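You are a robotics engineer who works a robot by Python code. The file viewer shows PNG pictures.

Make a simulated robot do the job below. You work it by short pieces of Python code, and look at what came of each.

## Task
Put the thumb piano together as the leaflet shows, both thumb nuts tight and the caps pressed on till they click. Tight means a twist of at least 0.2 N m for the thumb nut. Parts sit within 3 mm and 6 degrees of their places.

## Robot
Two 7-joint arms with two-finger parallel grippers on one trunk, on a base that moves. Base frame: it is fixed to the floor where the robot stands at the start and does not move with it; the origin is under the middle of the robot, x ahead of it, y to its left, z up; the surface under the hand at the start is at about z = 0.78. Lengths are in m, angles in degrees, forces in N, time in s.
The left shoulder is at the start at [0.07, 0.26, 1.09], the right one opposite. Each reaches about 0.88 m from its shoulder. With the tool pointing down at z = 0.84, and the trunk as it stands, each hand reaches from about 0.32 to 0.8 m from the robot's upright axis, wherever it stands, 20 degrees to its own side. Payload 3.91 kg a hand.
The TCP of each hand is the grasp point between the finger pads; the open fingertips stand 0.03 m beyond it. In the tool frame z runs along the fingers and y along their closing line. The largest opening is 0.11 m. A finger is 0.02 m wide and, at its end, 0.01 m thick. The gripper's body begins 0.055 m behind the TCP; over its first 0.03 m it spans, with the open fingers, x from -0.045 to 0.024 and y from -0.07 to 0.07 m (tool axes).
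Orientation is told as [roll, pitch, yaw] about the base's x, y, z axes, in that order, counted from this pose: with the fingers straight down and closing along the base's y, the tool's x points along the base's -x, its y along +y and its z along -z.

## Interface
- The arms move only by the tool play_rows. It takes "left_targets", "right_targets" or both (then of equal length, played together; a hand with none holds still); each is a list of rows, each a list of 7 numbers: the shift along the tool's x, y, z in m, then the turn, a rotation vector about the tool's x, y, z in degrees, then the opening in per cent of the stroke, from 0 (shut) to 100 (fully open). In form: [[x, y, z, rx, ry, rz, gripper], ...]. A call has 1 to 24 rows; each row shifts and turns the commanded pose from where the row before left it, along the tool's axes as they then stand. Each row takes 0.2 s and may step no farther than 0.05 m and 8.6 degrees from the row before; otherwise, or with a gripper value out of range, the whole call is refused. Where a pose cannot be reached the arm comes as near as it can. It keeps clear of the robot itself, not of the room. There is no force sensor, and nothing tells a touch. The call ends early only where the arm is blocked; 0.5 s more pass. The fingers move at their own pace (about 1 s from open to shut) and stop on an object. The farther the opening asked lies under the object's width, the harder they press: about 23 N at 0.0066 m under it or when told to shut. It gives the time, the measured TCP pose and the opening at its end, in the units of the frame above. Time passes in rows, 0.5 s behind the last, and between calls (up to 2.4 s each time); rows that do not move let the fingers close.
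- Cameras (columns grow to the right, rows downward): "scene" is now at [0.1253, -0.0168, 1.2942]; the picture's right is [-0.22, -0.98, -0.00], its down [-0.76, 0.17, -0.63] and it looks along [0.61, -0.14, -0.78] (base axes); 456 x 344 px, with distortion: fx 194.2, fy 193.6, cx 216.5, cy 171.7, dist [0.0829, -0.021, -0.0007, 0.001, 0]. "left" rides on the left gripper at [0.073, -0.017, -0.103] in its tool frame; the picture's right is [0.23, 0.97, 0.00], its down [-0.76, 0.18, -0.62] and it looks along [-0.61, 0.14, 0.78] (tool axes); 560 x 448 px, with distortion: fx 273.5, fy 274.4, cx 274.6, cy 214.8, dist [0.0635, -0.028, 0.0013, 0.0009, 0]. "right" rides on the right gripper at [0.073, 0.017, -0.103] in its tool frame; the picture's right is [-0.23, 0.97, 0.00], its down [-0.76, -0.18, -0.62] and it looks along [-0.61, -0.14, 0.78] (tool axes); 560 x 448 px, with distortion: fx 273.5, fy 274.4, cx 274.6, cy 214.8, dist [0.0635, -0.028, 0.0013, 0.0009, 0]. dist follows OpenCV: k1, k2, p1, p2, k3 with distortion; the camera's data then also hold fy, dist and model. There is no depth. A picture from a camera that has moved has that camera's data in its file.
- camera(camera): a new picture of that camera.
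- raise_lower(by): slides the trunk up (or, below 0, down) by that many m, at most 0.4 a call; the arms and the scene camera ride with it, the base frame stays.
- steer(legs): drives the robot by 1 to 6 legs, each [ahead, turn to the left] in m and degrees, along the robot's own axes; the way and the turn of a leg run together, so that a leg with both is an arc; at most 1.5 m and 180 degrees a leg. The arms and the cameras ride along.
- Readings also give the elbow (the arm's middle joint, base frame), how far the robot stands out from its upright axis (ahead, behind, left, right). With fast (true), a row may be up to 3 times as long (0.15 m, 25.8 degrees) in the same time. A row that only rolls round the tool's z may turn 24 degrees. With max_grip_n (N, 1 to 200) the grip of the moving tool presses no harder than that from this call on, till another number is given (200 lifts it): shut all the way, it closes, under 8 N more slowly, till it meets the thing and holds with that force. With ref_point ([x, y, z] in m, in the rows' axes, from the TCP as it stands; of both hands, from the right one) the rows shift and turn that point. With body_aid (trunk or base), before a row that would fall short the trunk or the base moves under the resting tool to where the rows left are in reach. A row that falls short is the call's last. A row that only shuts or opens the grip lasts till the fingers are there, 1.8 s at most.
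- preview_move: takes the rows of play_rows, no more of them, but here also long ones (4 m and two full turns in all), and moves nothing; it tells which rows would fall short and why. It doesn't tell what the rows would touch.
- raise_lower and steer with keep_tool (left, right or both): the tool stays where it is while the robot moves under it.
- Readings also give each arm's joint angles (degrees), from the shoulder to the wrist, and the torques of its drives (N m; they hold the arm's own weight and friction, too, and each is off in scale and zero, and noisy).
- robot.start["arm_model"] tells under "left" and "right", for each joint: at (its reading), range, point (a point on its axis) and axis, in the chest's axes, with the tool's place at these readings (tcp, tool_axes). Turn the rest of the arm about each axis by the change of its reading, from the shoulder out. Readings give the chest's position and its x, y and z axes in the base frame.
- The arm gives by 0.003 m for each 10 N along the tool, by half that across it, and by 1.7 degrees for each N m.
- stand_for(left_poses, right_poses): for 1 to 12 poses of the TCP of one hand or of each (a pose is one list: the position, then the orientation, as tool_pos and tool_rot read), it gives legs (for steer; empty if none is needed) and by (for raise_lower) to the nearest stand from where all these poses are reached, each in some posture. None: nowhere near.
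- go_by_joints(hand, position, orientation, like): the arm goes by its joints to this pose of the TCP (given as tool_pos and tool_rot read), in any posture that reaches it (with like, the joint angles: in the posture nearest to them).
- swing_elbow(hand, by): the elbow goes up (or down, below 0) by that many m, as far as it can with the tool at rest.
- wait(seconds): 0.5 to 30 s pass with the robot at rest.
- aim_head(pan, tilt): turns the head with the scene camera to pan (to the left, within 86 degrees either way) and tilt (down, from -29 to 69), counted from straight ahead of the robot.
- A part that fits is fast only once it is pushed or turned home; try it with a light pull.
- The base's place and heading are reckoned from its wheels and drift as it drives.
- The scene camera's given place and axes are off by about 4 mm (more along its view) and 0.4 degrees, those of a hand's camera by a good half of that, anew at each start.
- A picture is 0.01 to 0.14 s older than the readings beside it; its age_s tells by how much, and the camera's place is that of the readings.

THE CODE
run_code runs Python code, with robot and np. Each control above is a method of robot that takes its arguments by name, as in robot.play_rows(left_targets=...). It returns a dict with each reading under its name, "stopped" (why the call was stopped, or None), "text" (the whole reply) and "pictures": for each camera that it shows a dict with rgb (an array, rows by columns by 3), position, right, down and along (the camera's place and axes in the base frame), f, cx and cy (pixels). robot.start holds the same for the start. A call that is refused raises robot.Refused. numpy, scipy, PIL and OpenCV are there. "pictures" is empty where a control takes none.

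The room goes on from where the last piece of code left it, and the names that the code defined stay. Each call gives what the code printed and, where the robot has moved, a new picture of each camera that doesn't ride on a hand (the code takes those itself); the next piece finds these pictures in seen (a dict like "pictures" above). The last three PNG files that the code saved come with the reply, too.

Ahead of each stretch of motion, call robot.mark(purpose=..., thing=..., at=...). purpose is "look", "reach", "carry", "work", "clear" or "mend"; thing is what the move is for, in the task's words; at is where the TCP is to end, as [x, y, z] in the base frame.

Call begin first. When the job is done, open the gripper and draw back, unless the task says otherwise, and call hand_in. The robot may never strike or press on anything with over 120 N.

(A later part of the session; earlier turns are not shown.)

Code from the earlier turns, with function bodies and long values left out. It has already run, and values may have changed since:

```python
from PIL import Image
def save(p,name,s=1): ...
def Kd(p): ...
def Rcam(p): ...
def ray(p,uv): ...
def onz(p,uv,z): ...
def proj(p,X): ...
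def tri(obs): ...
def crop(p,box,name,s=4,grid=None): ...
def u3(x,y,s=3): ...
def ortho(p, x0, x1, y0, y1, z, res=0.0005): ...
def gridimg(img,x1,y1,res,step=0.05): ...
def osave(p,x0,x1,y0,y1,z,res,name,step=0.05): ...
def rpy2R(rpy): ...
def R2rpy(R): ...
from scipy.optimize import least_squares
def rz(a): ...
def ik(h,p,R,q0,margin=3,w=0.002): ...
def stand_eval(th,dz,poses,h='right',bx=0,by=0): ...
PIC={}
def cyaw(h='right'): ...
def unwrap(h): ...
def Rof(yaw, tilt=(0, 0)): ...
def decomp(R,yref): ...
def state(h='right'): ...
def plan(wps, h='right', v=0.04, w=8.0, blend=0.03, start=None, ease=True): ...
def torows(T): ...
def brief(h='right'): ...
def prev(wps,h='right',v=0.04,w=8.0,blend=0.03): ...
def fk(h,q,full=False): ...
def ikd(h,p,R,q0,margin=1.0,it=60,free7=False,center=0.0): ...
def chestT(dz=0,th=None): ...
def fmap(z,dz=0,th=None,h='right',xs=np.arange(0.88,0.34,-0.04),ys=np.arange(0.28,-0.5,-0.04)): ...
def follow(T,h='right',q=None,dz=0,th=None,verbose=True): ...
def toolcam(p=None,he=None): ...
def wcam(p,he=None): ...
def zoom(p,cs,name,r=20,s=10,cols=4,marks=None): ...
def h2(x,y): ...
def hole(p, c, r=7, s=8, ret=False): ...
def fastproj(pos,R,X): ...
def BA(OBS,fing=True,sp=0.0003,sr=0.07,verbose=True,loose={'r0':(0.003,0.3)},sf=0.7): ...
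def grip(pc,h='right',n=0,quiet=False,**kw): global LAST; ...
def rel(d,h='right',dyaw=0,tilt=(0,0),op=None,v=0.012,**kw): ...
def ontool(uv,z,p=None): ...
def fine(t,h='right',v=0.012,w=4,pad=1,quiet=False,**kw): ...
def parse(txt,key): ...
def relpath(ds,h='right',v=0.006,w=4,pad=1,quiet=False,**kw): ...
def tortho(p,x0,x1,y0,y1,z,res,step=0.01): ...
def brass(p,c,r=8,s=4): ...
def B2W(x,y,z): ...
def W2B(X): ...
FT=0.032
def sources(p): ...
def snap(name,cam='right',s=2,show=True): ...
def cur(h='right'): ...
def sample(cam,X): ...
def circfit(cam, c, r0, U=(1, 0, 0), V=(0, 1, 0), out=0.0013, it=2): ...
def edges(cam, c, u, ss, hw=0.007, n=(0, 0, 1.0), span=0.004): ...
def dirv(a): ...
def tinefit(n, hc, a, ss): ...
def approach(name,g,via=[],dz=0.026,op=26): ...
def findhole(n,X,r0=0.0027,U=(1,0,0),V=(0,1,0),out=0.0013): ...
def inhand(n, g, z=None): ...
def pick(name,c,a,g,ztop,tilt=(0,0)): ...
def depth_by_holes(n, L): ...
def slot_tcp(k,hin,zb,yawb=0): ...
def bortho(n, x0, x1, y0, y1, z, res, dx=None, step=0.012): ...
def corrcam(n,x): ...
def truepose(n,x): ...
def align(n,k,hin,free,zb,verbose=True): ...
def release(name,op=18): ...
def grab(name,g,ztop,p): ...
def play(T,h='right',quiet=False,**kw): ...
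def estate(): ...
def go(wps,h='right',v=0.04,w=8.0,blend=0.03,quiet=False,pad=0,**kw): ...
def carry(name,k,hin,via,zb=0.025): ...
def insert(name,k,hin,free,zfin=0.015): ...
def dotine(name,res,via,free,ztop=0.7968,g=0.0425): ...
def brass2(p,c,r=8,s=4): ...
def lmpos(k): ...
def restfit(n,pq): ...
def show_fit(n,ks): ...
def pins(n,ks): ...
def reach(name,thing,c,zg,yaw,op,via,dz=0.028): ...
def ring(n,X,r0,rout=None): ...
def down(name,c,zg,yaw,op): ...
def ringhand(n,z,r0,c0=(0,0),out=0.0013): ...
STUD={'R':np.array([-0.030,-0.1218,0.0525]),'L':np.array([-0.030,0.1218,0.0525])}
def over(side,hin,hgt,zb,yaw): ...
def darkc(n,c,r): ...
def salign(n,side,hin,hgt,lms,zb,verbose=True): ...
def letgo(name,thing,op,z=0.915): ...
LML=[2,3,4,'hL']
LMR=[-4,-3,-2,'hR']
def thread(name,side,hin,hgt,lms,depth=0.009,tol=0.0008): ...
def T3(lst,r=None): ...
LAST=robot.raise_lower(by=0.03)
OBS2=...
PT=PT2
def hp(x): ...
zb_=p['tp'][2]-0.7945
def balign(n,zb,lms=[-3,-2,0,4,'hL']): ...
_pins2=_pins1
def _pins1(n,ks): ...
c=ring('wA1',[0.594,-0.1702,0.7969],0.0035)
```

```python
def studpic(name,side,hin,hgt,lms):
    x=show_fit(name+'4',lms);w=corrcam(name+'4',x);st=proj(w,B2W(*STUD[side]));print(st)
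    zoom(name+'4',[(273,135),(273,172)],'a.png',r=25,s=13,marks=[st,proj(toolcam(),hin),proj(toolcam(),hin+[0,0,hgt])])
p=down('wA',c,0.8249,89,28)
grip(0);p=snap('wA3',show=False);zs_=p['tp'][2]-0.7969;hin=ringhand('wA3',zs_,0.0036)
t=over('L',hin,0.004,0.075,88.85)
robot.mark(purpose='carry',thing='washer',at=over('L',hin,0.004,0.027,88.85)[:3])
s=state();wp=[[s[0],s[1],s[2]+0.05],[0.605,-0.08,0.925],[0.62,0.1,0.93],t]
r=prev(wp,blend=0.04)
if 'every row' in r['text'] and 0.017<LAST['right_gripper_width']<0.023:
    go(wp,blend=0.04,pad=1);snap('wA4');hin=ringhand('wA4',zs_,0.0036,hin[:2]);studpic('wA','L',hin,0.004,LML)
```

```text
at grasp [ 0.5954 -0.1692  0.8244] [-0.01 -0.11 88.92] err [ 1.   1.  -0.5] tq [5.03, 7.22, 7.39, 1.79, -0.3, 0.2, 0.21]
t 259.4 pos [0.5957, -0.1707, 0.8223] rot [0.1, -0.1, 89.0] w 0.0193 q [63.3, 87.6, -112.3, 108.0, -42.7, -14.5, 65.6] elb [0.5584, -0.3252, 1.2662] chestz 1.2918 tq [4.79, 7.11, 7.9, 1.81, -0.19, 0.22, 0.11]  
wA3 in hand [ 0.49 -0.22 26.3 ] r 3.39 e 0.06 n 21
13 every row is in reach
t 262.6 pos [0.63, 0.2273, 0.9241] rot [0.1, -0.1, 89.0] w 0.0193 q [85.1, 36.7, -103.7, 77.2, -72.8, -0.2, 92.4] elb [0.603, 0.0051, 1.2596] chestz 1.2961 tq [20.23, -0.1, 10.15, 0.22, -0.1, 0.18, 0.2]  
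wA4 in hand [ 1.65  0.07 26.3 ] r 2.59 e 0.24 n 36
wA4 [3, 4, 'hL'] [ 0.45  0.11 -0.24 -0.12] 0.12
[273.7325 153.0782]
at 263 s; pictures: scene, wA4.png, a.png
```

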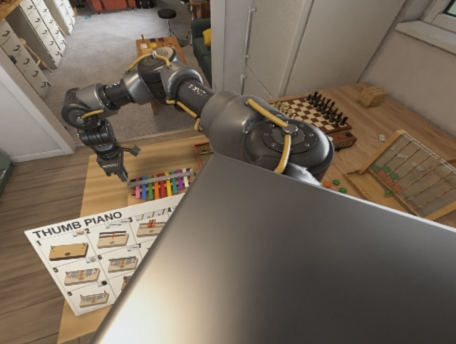

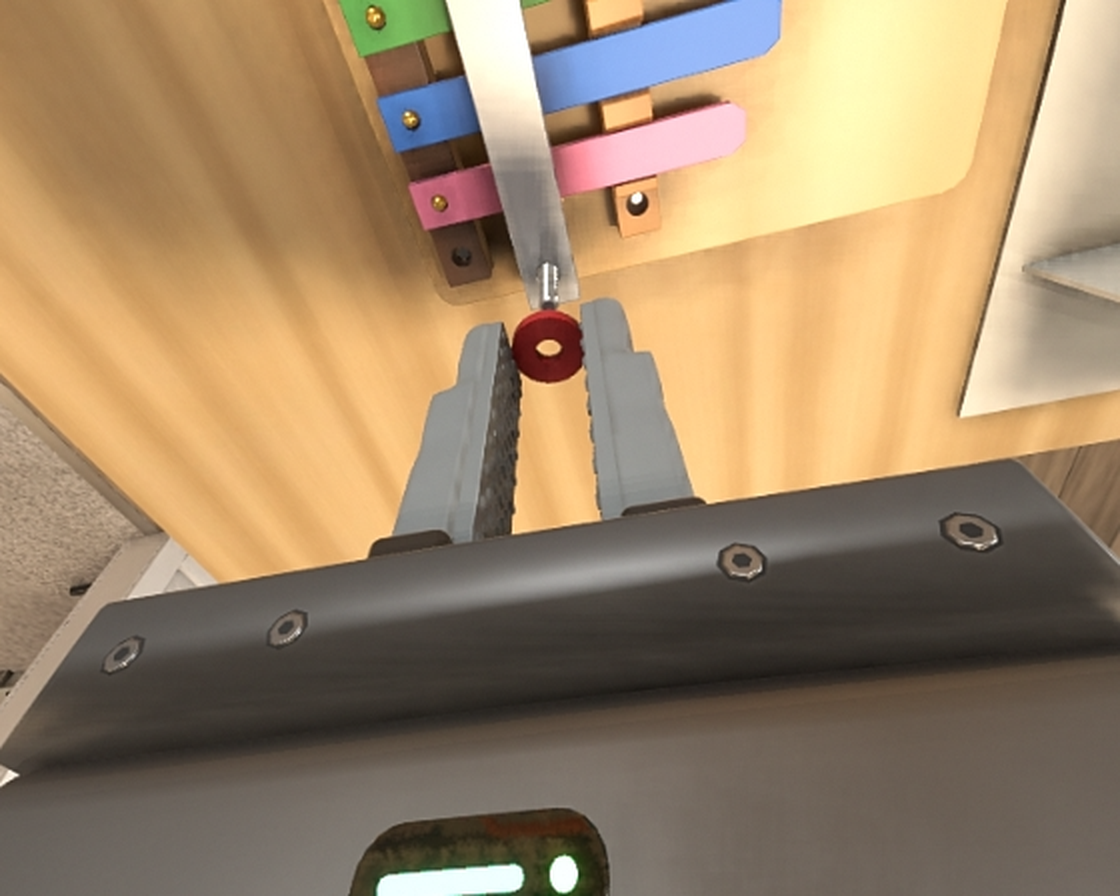

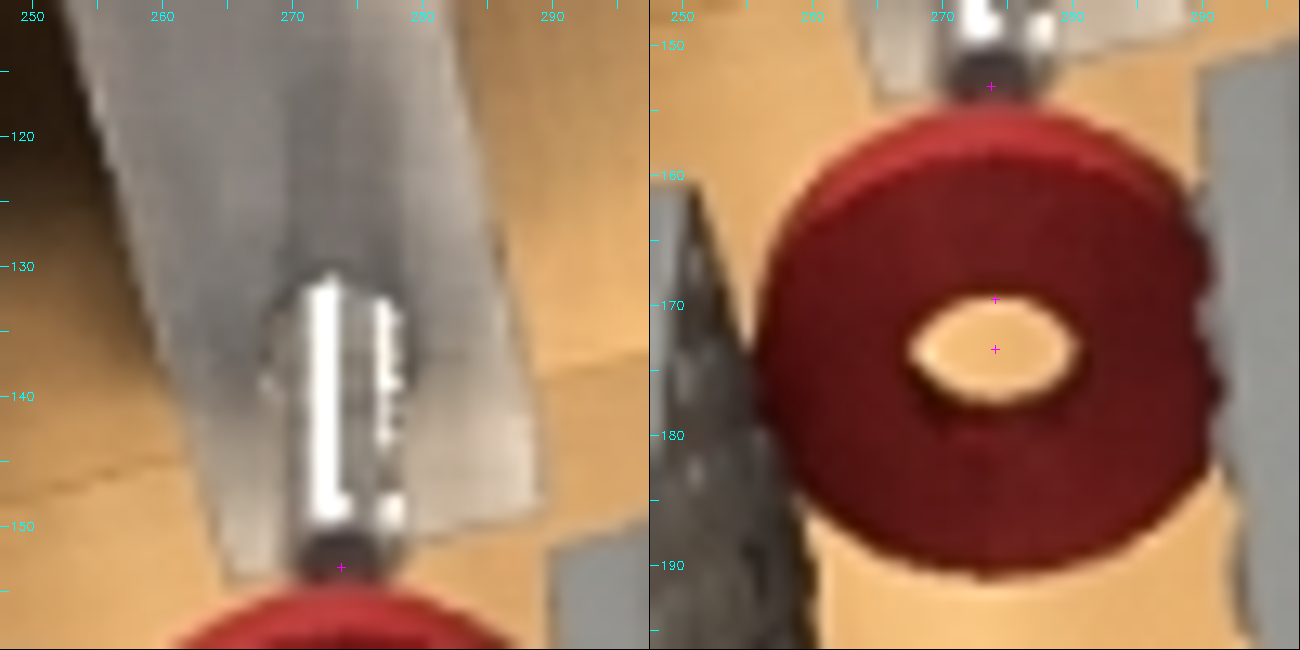

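```python
zs_=0.0268
hin=ontool((273.9,173.4),zs_+0.002)-[0,0,0.002];print(hin)
d=thread('wA','L',hin,0.004,LML,depth=0.008)
```

```text
[ 0.0002 -0.0003  0.0268]
wA4 [3, 4, 'hL'] fit [ 0.45  0.11 -0.24 -0.12] rms 0.12 off [ 0.06  0.49 20.91] zb 73.4 tilt [0.12 0.03] tq [20.23, -0.1, 10.15, 0.22, -0.1, 0.18, 0.2]
wA5a [2, 3, 4, 'hL'] fit [ 0.34  0.25  0.04 -0.16] rms 0.18 off [ 0.46 -0.36  1.49] zb 54.0 tilt [0.1  0.07] tq [19.76, 0.32, 9.91, 0.38, -0.14, 0.19, 0.11]
wA6 [2, 3, 4, 'hL'] fit [ 0.23  0.22 -0.49 -0.18] rms 0.25 off [-0.07  0.24 -7.3 ] zb 45.2 tilt [0.09 0.03] tq [20.05, -0.36, 9.8, -0.01, -0.13, 0.21, 0.11]
at 265 s; pictures: scene, wA6.png, a.png
```

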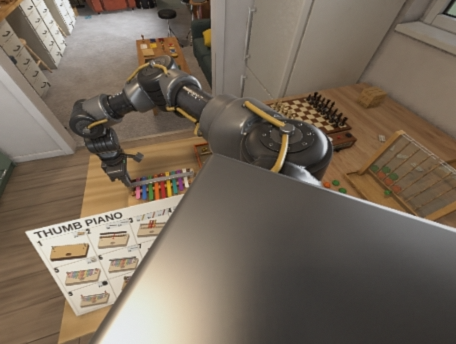

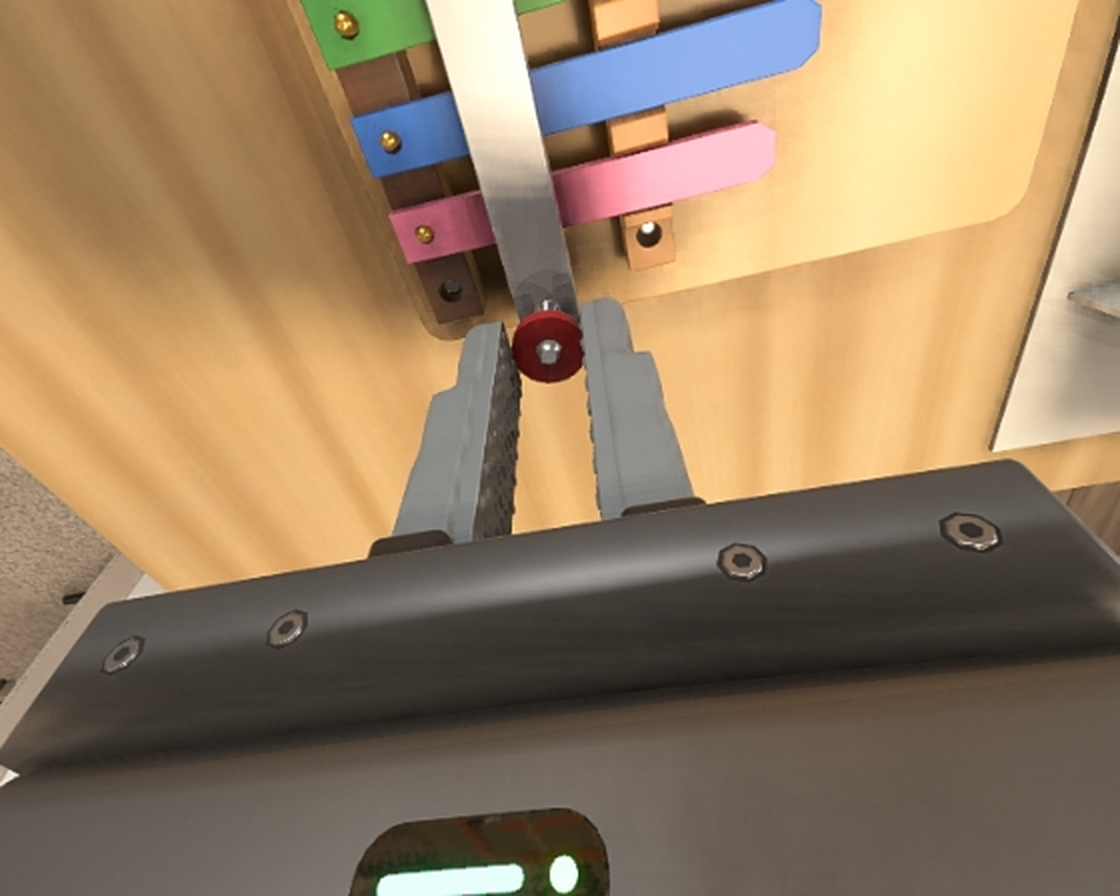

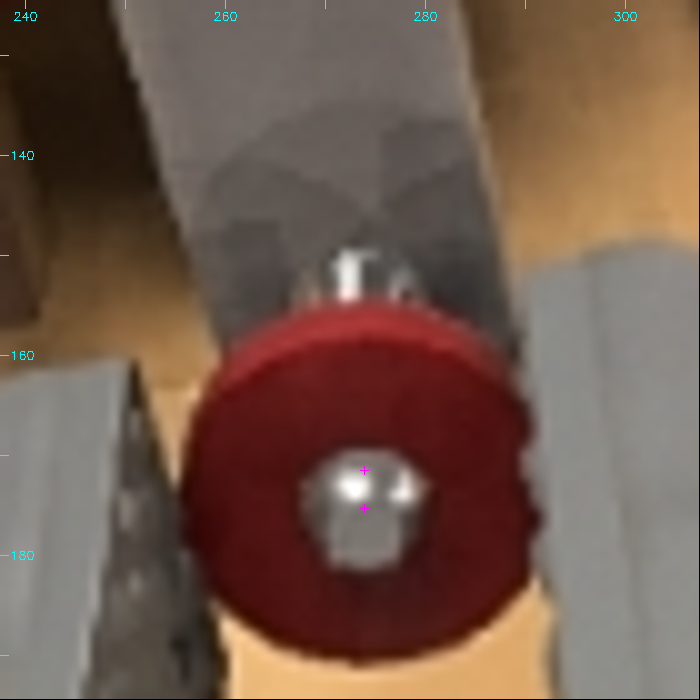

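```python
d=salign('wA6','L',hin,0.004,LML,0.0275,False)
relpath([[d[0],d[1],d[2]]],v=0.008,quiet=True)
letgo('wA','washer',24,z=0.917)
reach('wB','washer',PT['wash2'],0.7888-0.0033+FT,125,31,[[0.61,0.1,0.928,95],[0.57,-0.08,0.92,110],[0.49,-0.15,0.885,122]])
c=ring('wB1',[0.435,-0.1499,0.7888],0.0036)
```

```text
14 every row is in reach
t 272.0 pos [0.4342, -0.148, 0.8461] rot [-0.2, 0.2, 124.7] w 0.0339 q [57.9, 83.7, -119.9, 136.0, -39.9, -42.6, 48.3] elb [0.5649, -0.3119, 1.2458] chestz 1.2962 tq [4.7, 7.14, 4.69, 5.73, -0.18, 0.32, 0.04]  
wB1 hole [ 0.4348 -0.151   0.7888] r 3.82 e 0.12 n 24
at 272 s; pictures: scene, wA7.png, wB1.png
```

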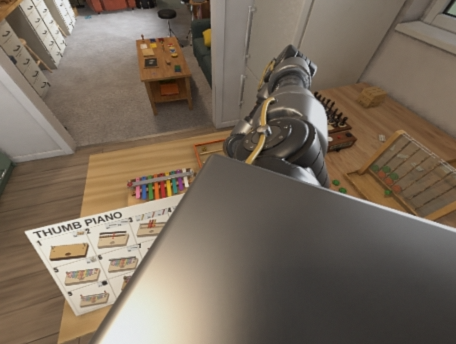

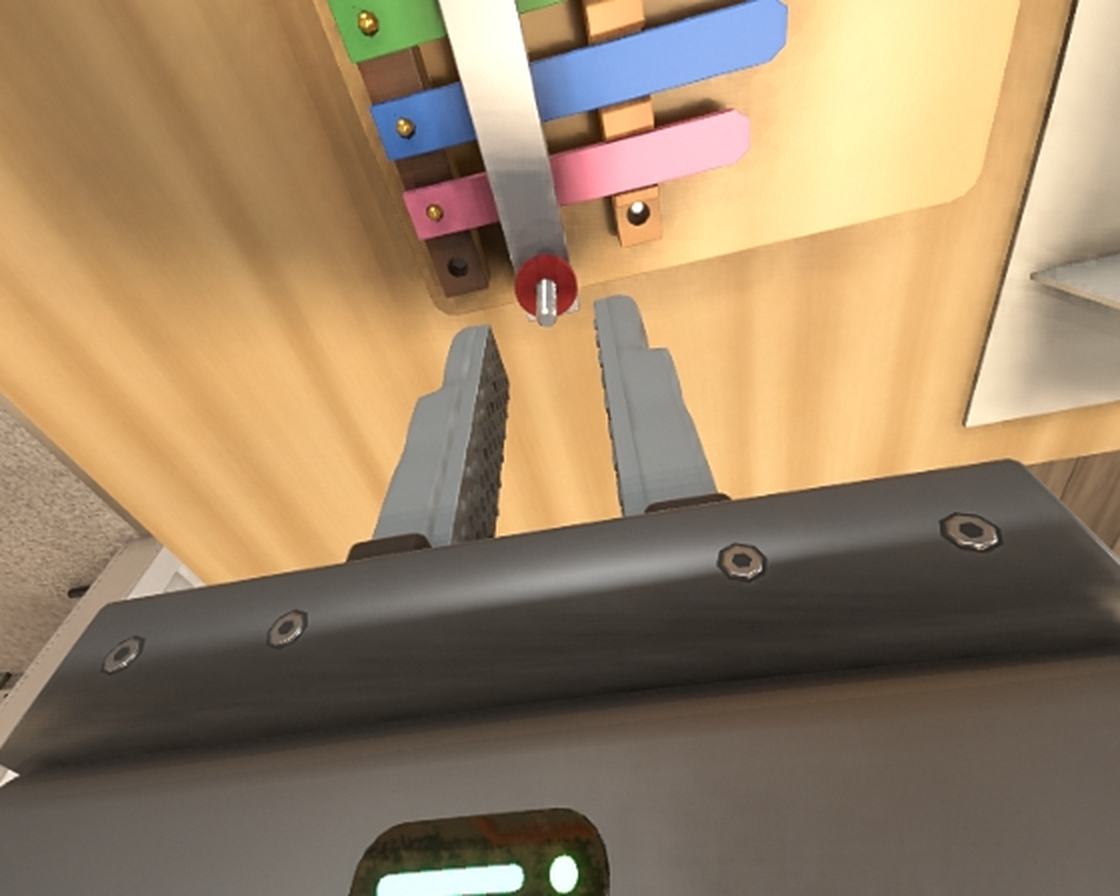

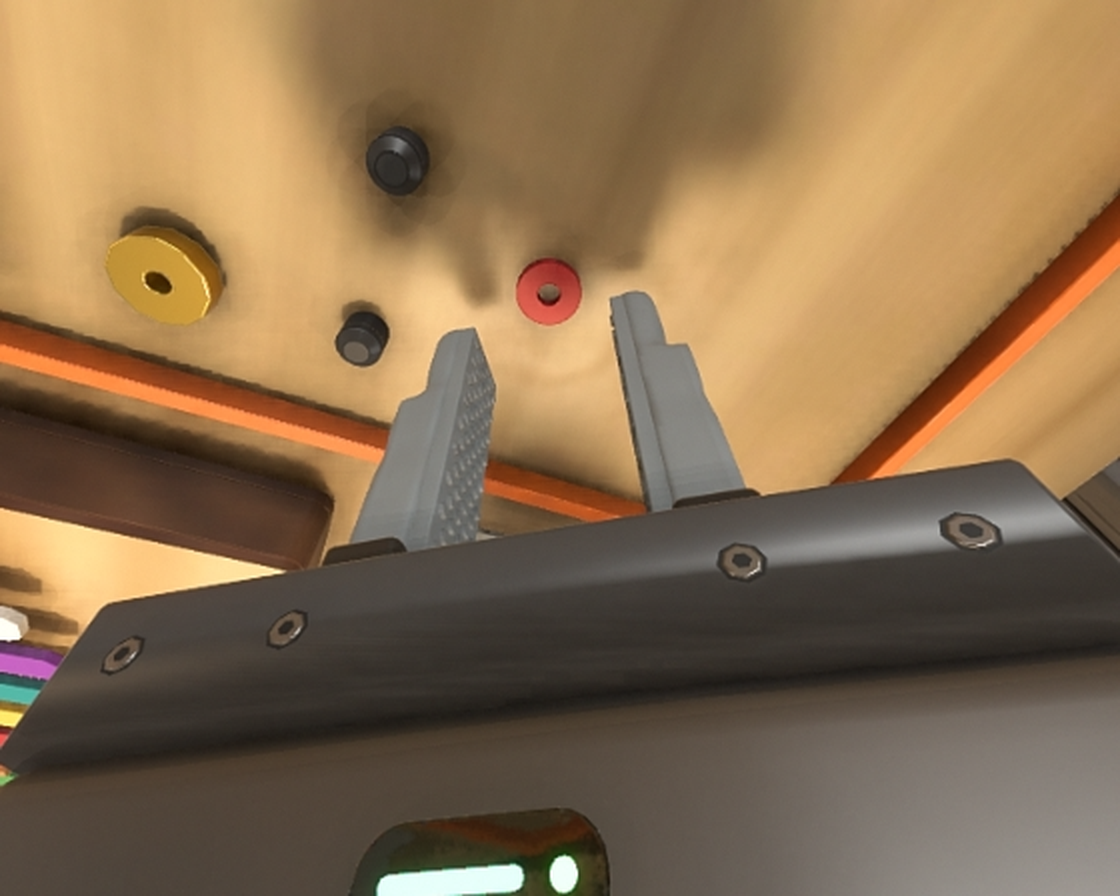

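```python
c=onz(wcam('wB1'),h2(549,293),0.7888);print(c)
p=down('wB',c,0.8176,125,28)
dz=0.8174-p['tp'][2]
if abs(dz)>0.0005: relpath([[0,0,dz,0,0,0,24]],pad=0,quiet=True)
grip(0);p=snap('wB3',show=False);zs_=p['tp'][2]-0.7888;print(zs_);hin=ringhand('wB3',zs_,0.0036)
t=over('R',hin,0.004,0.075,178.85)
robot.mark(purpose='carry',thing='washer',at=over('R',hin,0.004,0.027,178.85)[:3])
s=state();wp=[[s[0]+0.002,s[1],s[2]+0.05],[0.54,-0.1,0.925,150],t]
r=prev(wp,blend=0.04)
if 'every row' in r['text'] and 0.017<LAST['right_gripper_width']<0.023:
    go(wp,blend=0.04,pad=1);snap('wB4');studpic('wB','R',hin,0.004,LMR)
```

```text
[ 0.4349 -0.1511  0.7888]
at grasp [ 0.4356 -0.1521  0.8183] [ -0.13   0.2  125.29] err [ 0.7 -0.9  0.7] tq [3.48, 8.08, 3.54, 5.23, -0.17, 0.25, 0.15]
t 274.7 pos [0.4361, -0.1524, 0.8175] rot [0.1, 0.0, 125.2] w 0.0176 q [53.3, 81.4, -120.8, 130.8, -31.3, -41.8, 41.8] elb [0.5651, -0.3063, 1.2336] chestz 1.2963 tq [4.27, 7.74, 3.89, 5.13, -0.24, 0.13, 0.1]  
0.028956131921121453
wB3 in hand [-1.63 -0.12 28.96] r 3.59 e 0.04 n 29
10 every row is in reach
t 277.4 pos [0.6278, -0.0172, 0.9296] rot [-0.1, 0.2, 178.6] w 0.0176 q [81.7, 73.8, -101.6, 110.4, -72.3, -9.1, -2.9] elb [0.6019, -0.2398, 1.2697] chestz 1.2967 tq [10.9, 1.04, 10.21, 1.8, -0.12, 0.28, 0.17]  
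wB4 [-3, -2, 'hR'] [-0.01  0.33  0.04 -0.15] 0.08
[276.0748 152.69  ]
at 277 s; pictures: scene, wB4.png, a.png
```

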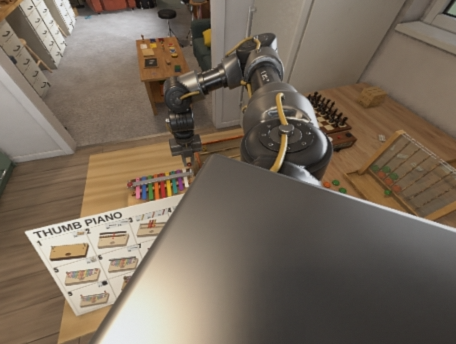

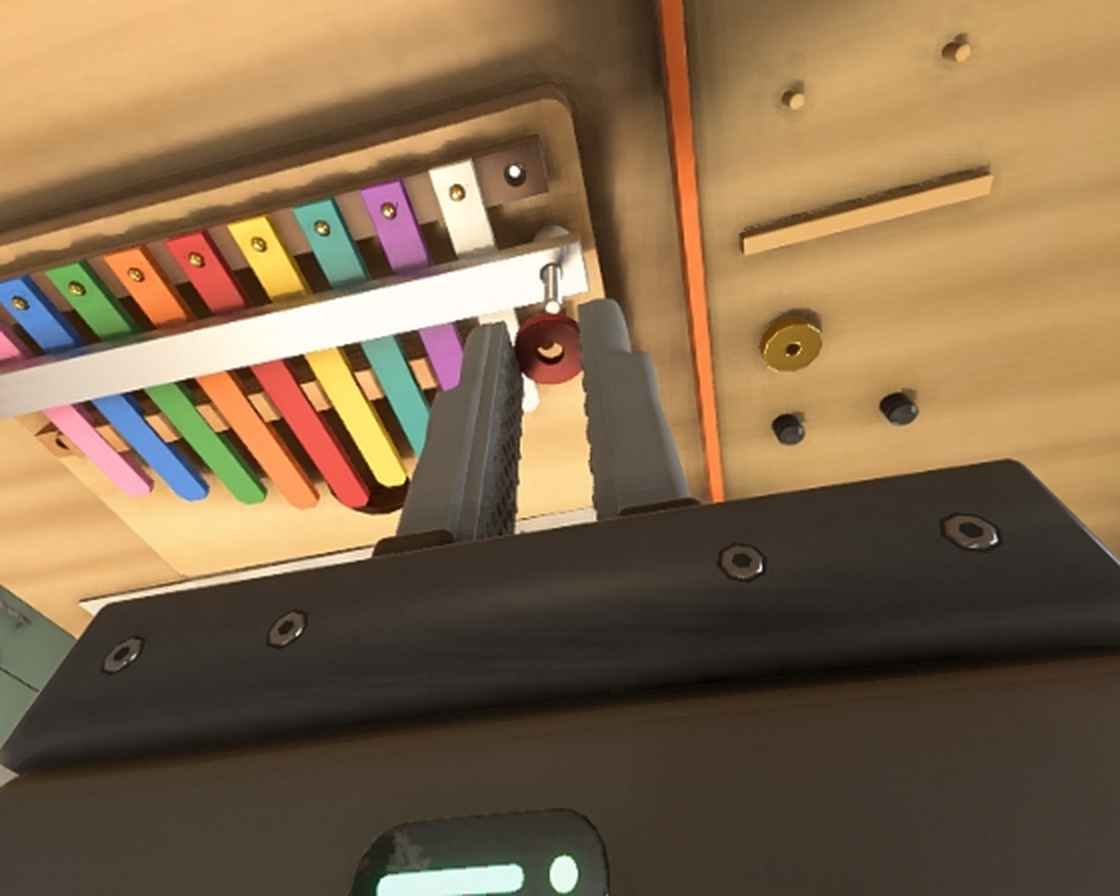

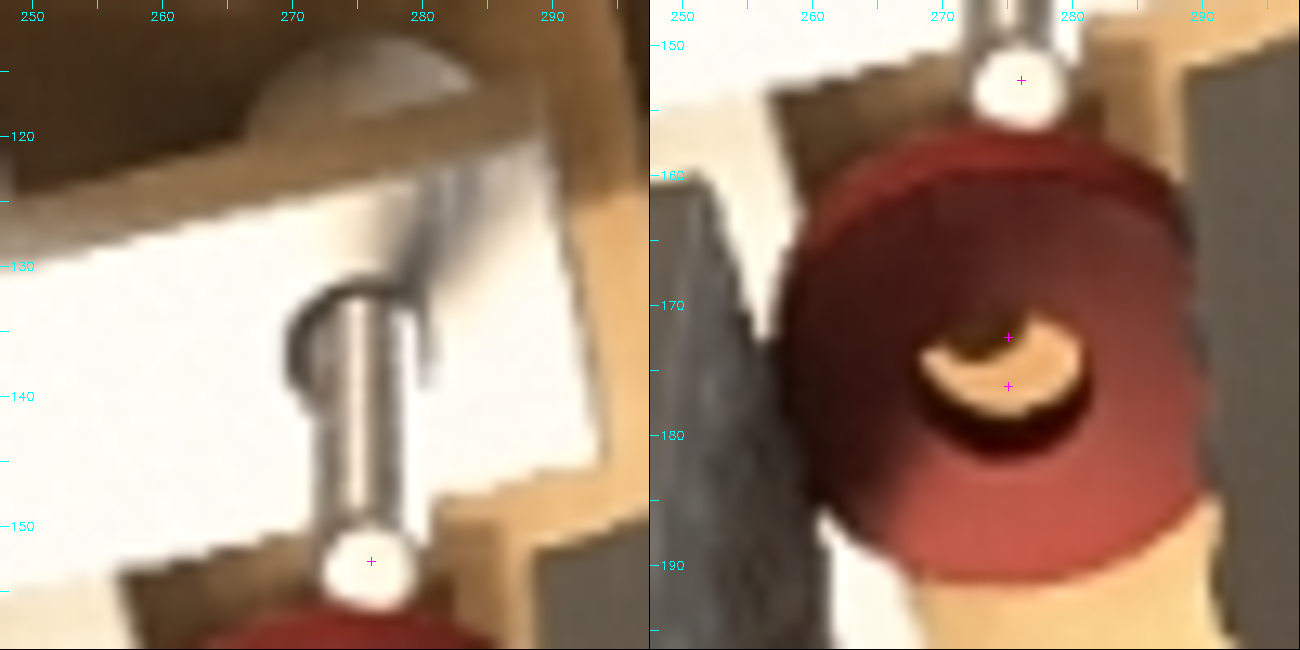

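```python
x=restfit('wB4',pins('wB4',LMR))[0];s_=W2B(onz(corrcam('wB4',x),(275.8,153.4),0.8727));print(s_,STUD['R']);STUD['R'][:2]=0.3*STUD['R'][:2]+0.7*s_[:2]
hin=ontool((274.7,176.1),zs_);print(hin)
d=thread('wB','R',hin,0.004,LMR+[0],depth=0.008)
```

```text
[-0.0302 -0.1212  0.0525] [-0.0298 -0.1215  0.0525]
[-0.0015 -0.0003  0.029 ]
wB4 [-3, -2, 'hR', 0] fit [-0.03  0.36 -0.01 -0.23] rms 0.12 off [ 0.63  0.67 24.39] zb 76.9 tilt [ 0.07 -0.2 ] tq [10.9, 1.04, 10.21, 1.8, -0.12, 0.28, 0.17]
wB5a [-3, -2, 'hR', 0] fit [ 0.05 -0.41 -0.16 -0.2 ] rms 0.17 off [ 0.54 -1.87  0.32] zb 52.8 tilt [-0.03 -0.11] tq [10.96, 1.05, 10.35, 1.22, -0.14, 0.25, 0.18]
wB5b [-3, -2, 'hR', 0] fit [-0.06  0.13 -0.32 -0.16] rms 0.24 off [ 0.14  0.2  -0.07] zb 52.4 tilt [-0.01 -0.1 ] tq [10.56, 1.56, 9.82, 1.28, -0.3, 0.23, 0.18]
wB6 [-3, -2, 'hR', 0] fit [ 0.51  0.11  0.18 -0.13] rms 0.35 off [-0.17  0.18 -7.72] zb 44.8 tilt [-0.05 -0.13] tq [11.21, 1.56, 9.97, 2.54, -0.3, 0.59, 0.15]
at 281 s; pictures: scene, wB6.png, a.png
```

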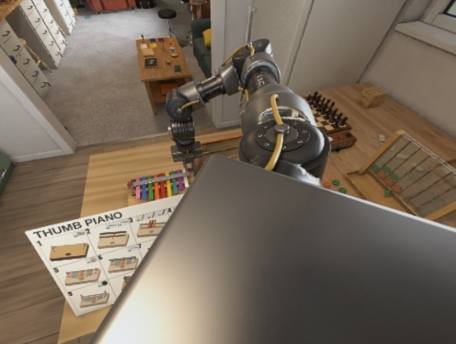

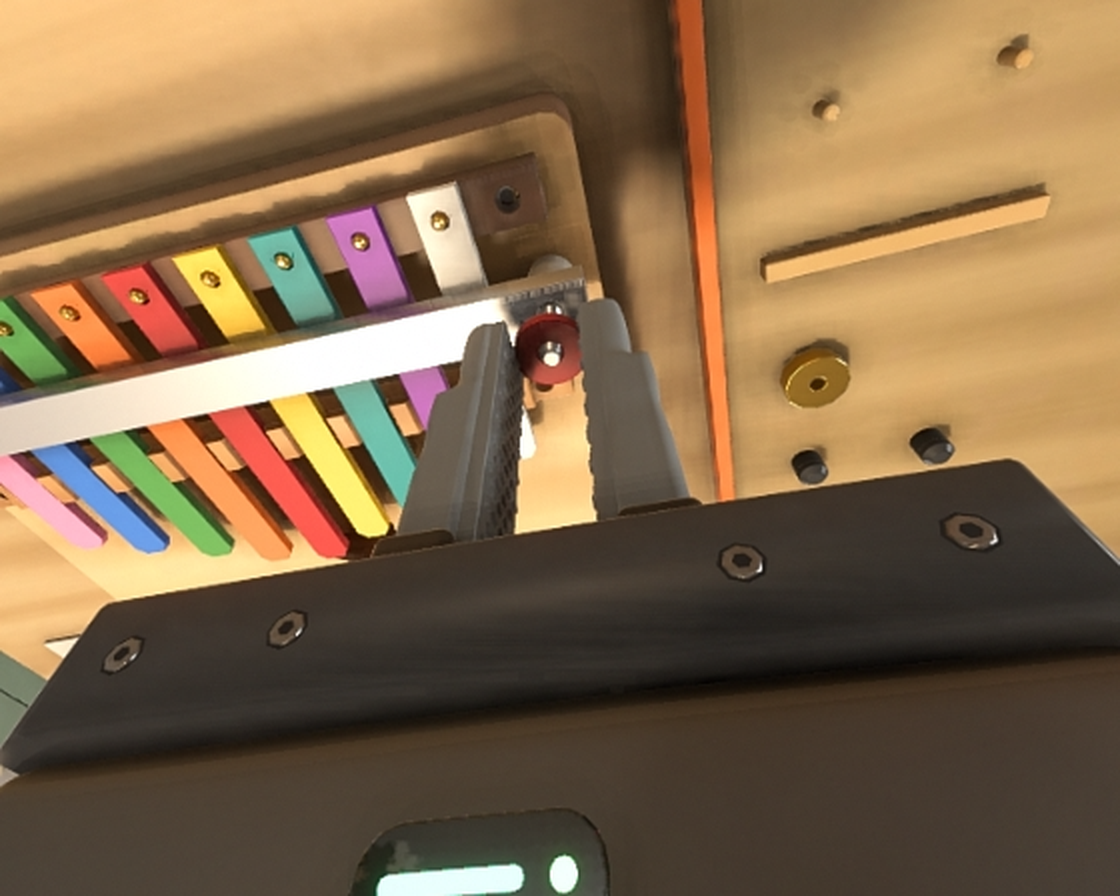

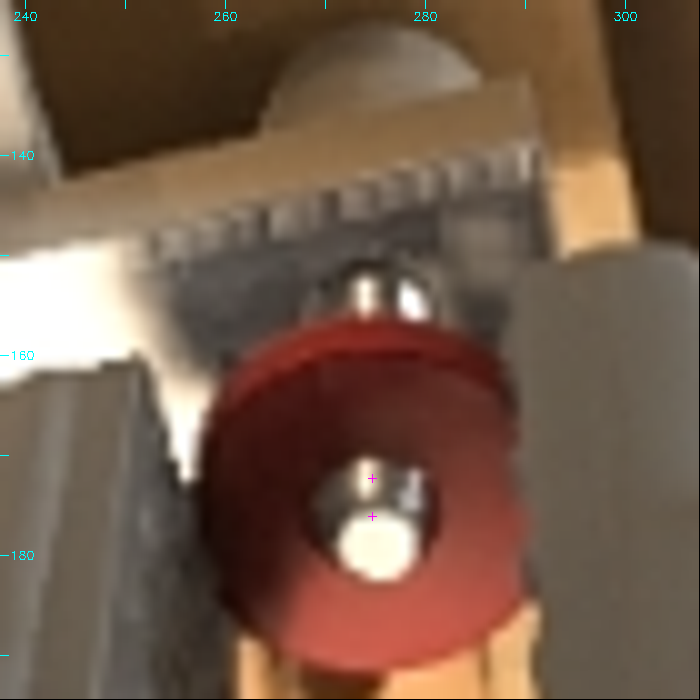

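```python
d=salign('wB6','R',hin,0.004,LMR,0.0275,False)
relpath([[d[0],d[1],d[2]]],v=0.008,quiet=True)
letgo('wB','washer',24,z=0.917)
zs=[]
for n,x_,y_,r_ in [('wB1',157,282,9),('wA1',736,407,7),('wB6',819,383,6),('white6',927,375,8),('purple7',952,329,8),('L',993,351,7)]:
    c=darkc(n,h2(x_,y_),r_);OBS2.append((n,'nut1',c));zs.append((n,*c))
zoom('wB1',zs+[('wA1',46,262),('E',62,229)],'a.png',r=32,s=5,cols=4)
X,e=tri([(wcam(n),(x_,y_)) for n,x_,y_ in zs]);print(X,e);nut1=X
a=gridimg(ortho(wcam('wB1'),0.52,0.56,-0.135,-0.095,X[2],0.0001),0.56,-0.095,0.0001,0.01);b=gridimg(ortho(wcam('white6'),0.52,0.56,-0.135,-0.095,X[2],0.0001),0.56,-0.095,0.0001,0.01)
c_=gridimg(ortho(wcam('B'),0.783,0.823,-0.137,-0.097,0.7958,0.0001),0.823,-0.097,0.0001,0.01)
Image.fromarray(np.hstack([a,b,c_])).save('b.png')
```

```text
[ 0.539  -0.1152  0.7957] [array([0.5, 0.9]), array([0.5, 0.1]), array([ 0.4, -0. ]), array([0.8, 1. ]), array([-0.1, -0.3]), array([-0.5, -1.3])]
Traceback (most recent call last):
  File "code102", line 12, in <module>
    Image.fromarray(np.hstack([a,b,c_])).save('b.png')
                    ~~~~~~~~~^^^^^^^^^^
ValueError: all the input array dimensions except for the concatenation axis must match exactly, but along dimension 0, the array at index 0 has size 401 and the array at index 2 has size 400
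at 283 s; pictures: scene, wB7.png, a.png
```

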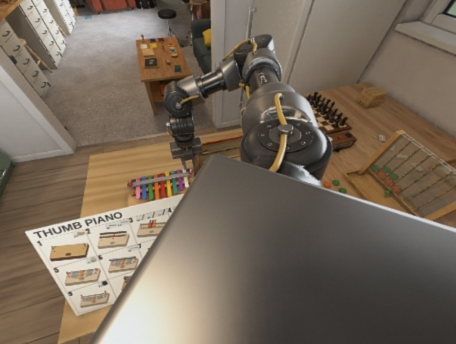

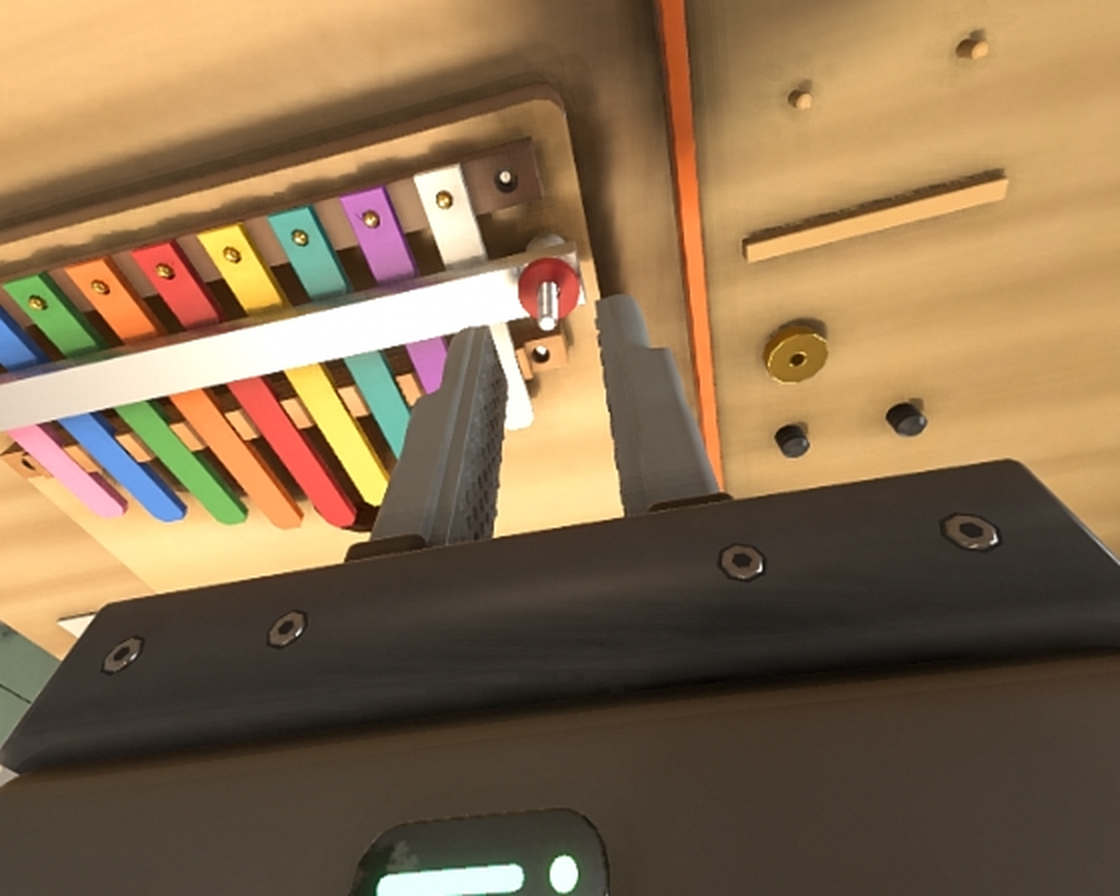

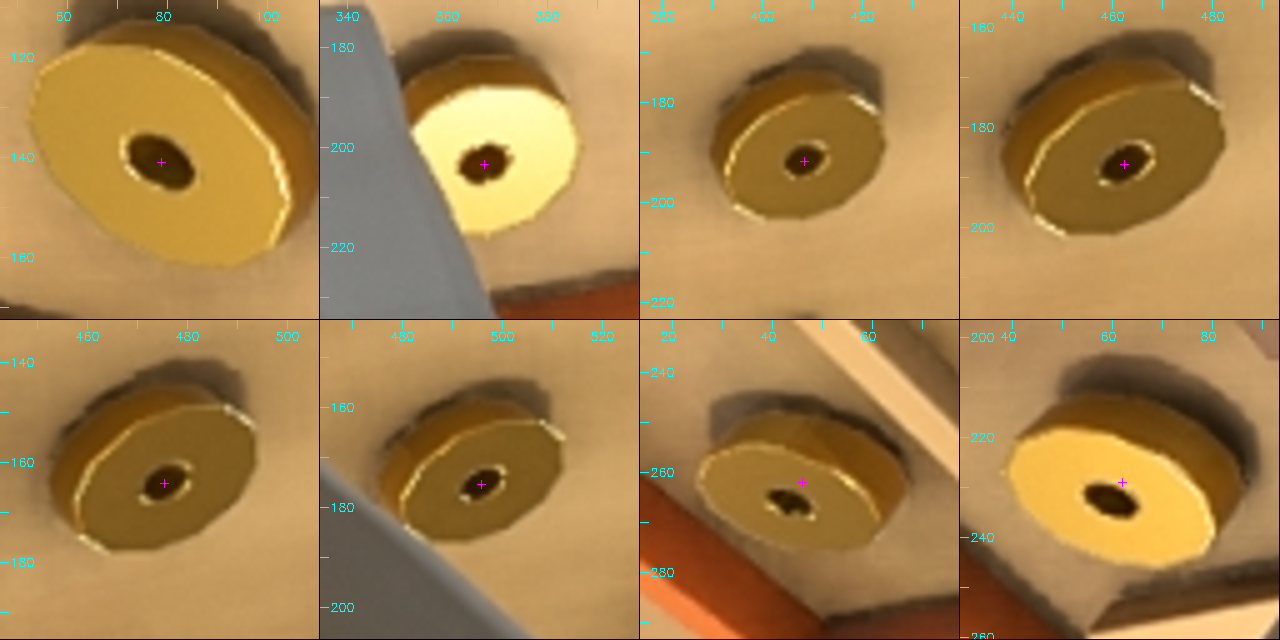

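```python
def nutfit(cam,c,R=0.0131):
    c=np.array(c,float);an=np.radians(np.arange(0,360,3));rs=np.arange(0.0095,0.0155,0.00004);d=np.c_[np.cos(an),np.sin(an),0*an]
    S=sample(cam,c+d[:,None,:]*rs[None,:,None]);col=np.median(S[:,:15],1);D=np.linalg.norm(S-col[:,None],axis=2);r_=[]
    for i in range(len(an)):
        j=np.argmax(D[i]>22)
        if D[i,j]<=22: r_.append(np.nan);continue
        m=D[i,j:j+20].max();r_.append(rs[np.argmax(D[i]>m/2)])
    r_=np.array(r_)*1000;ok=np.isfinite(r_);P_=np.c_[r_*np.cos(an),r_*np.sin(an)][ok];best=None
    for ph in range(0,30,5):
        def f(x):
            q=P_-x[:2];a=(np.degrees(np.arctan2(q[:,1],q[:,0]))-x[3]+15)%30-15;return np.hypot(q[:,0],q[:,1])*np.cos(np.radians(a))-x[2]
        s=least_squares(f,[0,0,12.7,ph],loss='cauchy',f_scale=0.12)
        if best is None or s.cost<best.cost: best=s
    return c+np.r_[best.x[:2]/1000,0],best.x[2].round(2),round(best.x[3]%30,1),np.median(np.abs(best.fun)).round(3)
for n in ['wB1','white6','purple7','wB7']: print(n,nutfit(wcam(n),nut1))
for n in ['B','C','E','red1','pink1']: print(n,nutfit(wcam(n),PT['nut2']))
a=gridimg(ortho(wcam('wB1'),0.52,0.56,-0.135,-0.095,0.7957,0.0001),0.56,-0.095,0.0001,0.01);b=gridimg(ortho(wcam('white6'),0.52,0.56,-0.135,-0.095,0.7957,0.0001),0.56,-0.095,0.0001,0.01)
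c_=gridimg(ortho(wcam('B'),0.783,0.823,-0.137,-0.097,0.7958,0.0001),0.823,-0.097,0.0001,0.01)
Image.fromarray(np.hstack([x[:400,:400] for x in (a,b,c_)])).save('b.png')
```

```text
wB1 (array([ 0.5395, -0.1158,  0.7957]), np.float64(12.49), np.float64(16.4), np.float64(0.193))
white6 (array([ 0.5398, -0.1149,  0.7957]), np.float64(12.4), np.float64(15.0), np.float64(0.1))
purple7 (array([ 0.5384, -0.1158,  0.7957]), np.float64(12.41), np.float64(14.6), np.float64(0.099))
wB7 (array([ 0.5389, -0.1156,  0.7957]), np.float64(12.24), np.float64(14.8), np.float64(0.124))
B (array([ 0.8033, -0.1167,  0.7958]), np.float64(12.99), np.float64(7.1), np.float64(0.154))
C (array([ 0.8032, -0.1177,  0.7958]), np.float64(12.3), np.float64(7.3), np.float64(0.238))
E (array([ 0.8038, -0.1181,  0.7958]), np.float64(12.32), np.float64(6.8), np.float64(0.106))
red1 (array([ 0.8053, -0.1168,  0.7958]), np.float64(12.24), np.float64(6.5), np.float64(0.153))
pink1 (array([ 0.8033, -0.1179,  0.7958]), np.float64(12.68), np.float64(8.3), np.float64(0.176))
at 283 s; pictures: b.png
```

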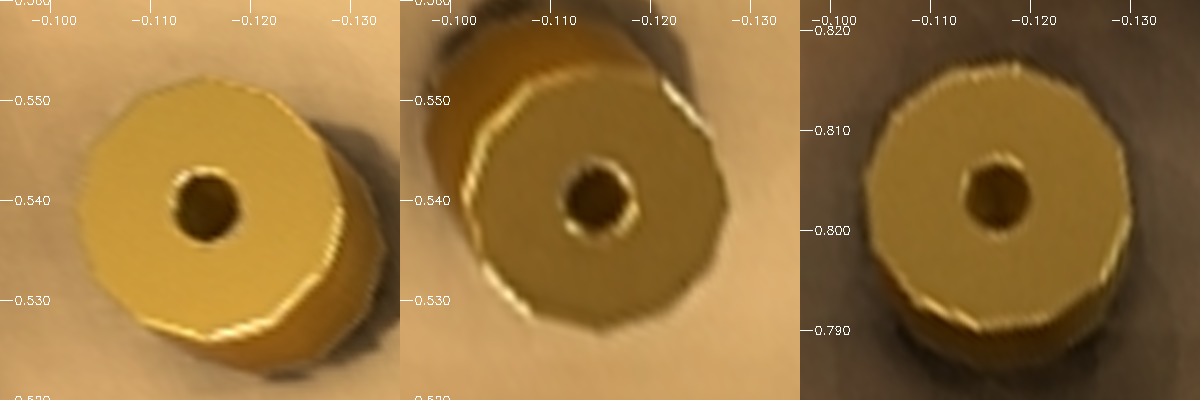

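```python
reach('nA','thumb nut',[0.5392,-0.1155],0.8197,315,36,[[0.615,-0.035,0.928,205],[0.565,-0.1,0.90,275]])
c,R_,ph,e=nutfit(wcam('nA1'),[0.5392,-0.1155,0.7957]);print(c,R_,ph,e)
```

```text
19 every row is in reach
t 287.8 pos [0.5396, -0.1148, 0.8485] rot [-0.3, -0.1, -44.6] w 0.0398 q [72.3, 83.0, -118.0, 121.4, -50.2, -23.7, -144.8] elb [0.5724, -0.2997, 1.2598] chestz 1.2966 tq [6.05, 4.08, 7.64, 3.72, -0.09, 0.36, 0.15]  
[ 0.5395 -0.1159  0.7957] 12.6 15.3 0.202
at 288 s; pictures: scene, nA1.png
```

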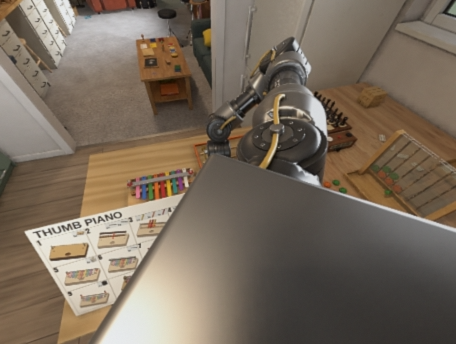

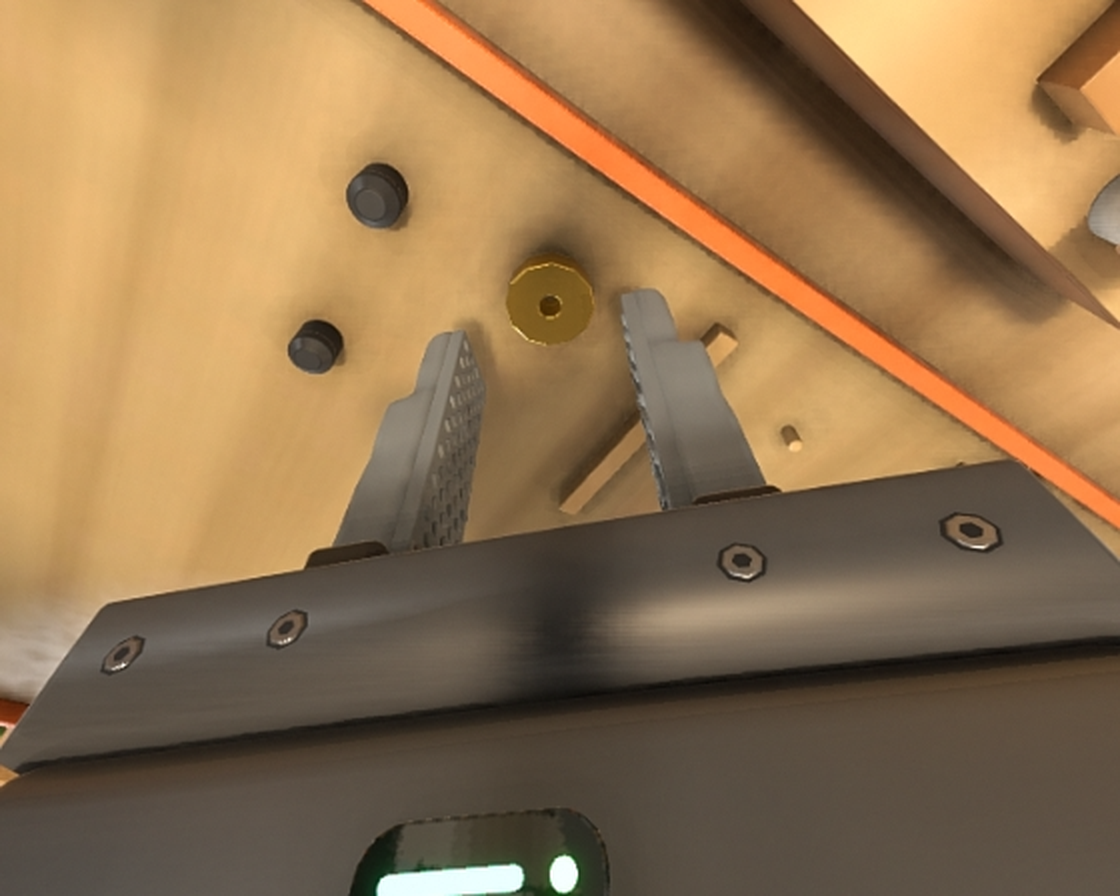

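```python
def tgap(n,z):
    t=toolcam(PIC[n]);c=ontool(darkc(n,proj(t,[0,0,z]),11),z);return c
p=down('nA',c,0.8197,315,32)
zs_=p['tp'][2]-0.7957;o=tgap('nA2',zs_);print('before closing',o*1000)
if np.hypot(o[0],o[1])>0.0008:
    d=rpy2R(p['tr'])@np.r_[o[:2]*0.8,0];relpath([[d[0],d[1],0,0,0,0,27]],pad=1,quiet=True)
grip(0);p=snap('nA3',show=False);zs_=p['tp'][2]-0.7957;hin=tgap('nA3',zs_);print(hin*1000,nutfit(toolcam(p),hin))
t=over('R',hin,0.011,0.078,338)
robot.mark(purpose='carry',thing='thumb nut',at=over('R',hin,0.011,0.05,338)[:3])
s=state();wp=[[s[0],s[1],s[2]+0.06],[0.58,-0.07,0.935,328],t]
r=prev(wp,blend=0.04)
if 'every row' in r['text'] and 0.022<LAST['right_gripper_width']<0.027:
    go(wp,blend=0.04,pad=1);snap('nA4');studpic('nA','R',hin,0.011,['bR',-2,0,2,3])
```

```text
at grasp [ 0.5394 -0.1172  0.8185] [  0.06   0.18 -45.11] err [-0.1 -1.3 -1.2] tq [6.58, 5.1, 6.44, 4.01, -0.15, 0.15, 0.14]
before closing [ 1.3169  0.6614 22.7545]
t 290.3 pos [0.5394, -0.1152, 0.8186] rot [0.1, 0.2, -45.1] w 0.026 q [67.6, 80.1, -119.3, 117.3, -43.0, -24.5, -147.1] elb [0.5784, -0.2845, 1.2465] chestz 1.2966 tq [6.92, 4.36, 6.49, 3.09, -0.18, 0.41, 0.16]  
[-0.5423 -0.4469 23.9233] (array([-0.0006, -0.0003,  0.0239]), np.float64(12.4), np.float64(29.6), np.float64(0.207))
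7 every row is in reach
t 292.2 pos [0.6229, -0.017, 0.9335] rot [-0.1, 0.2, -21.9] w 0.026 q [86.9, 73.7, -107.1, 111.7, -71.6, -7.9, -161.0] elb [0.604, -0.239, 1.2766] chestz 1.2934 tq [10.62, -0.11, 9.83, 1.09, -0.2, 0.15, 0.22]  
nA4 ['bR', -2, 0] [-0.29  0.58  1.3  -0.24] 0.2
[275.3142 150.6032]
at 292 s; pictures: scene, nA4.png, a.png
```

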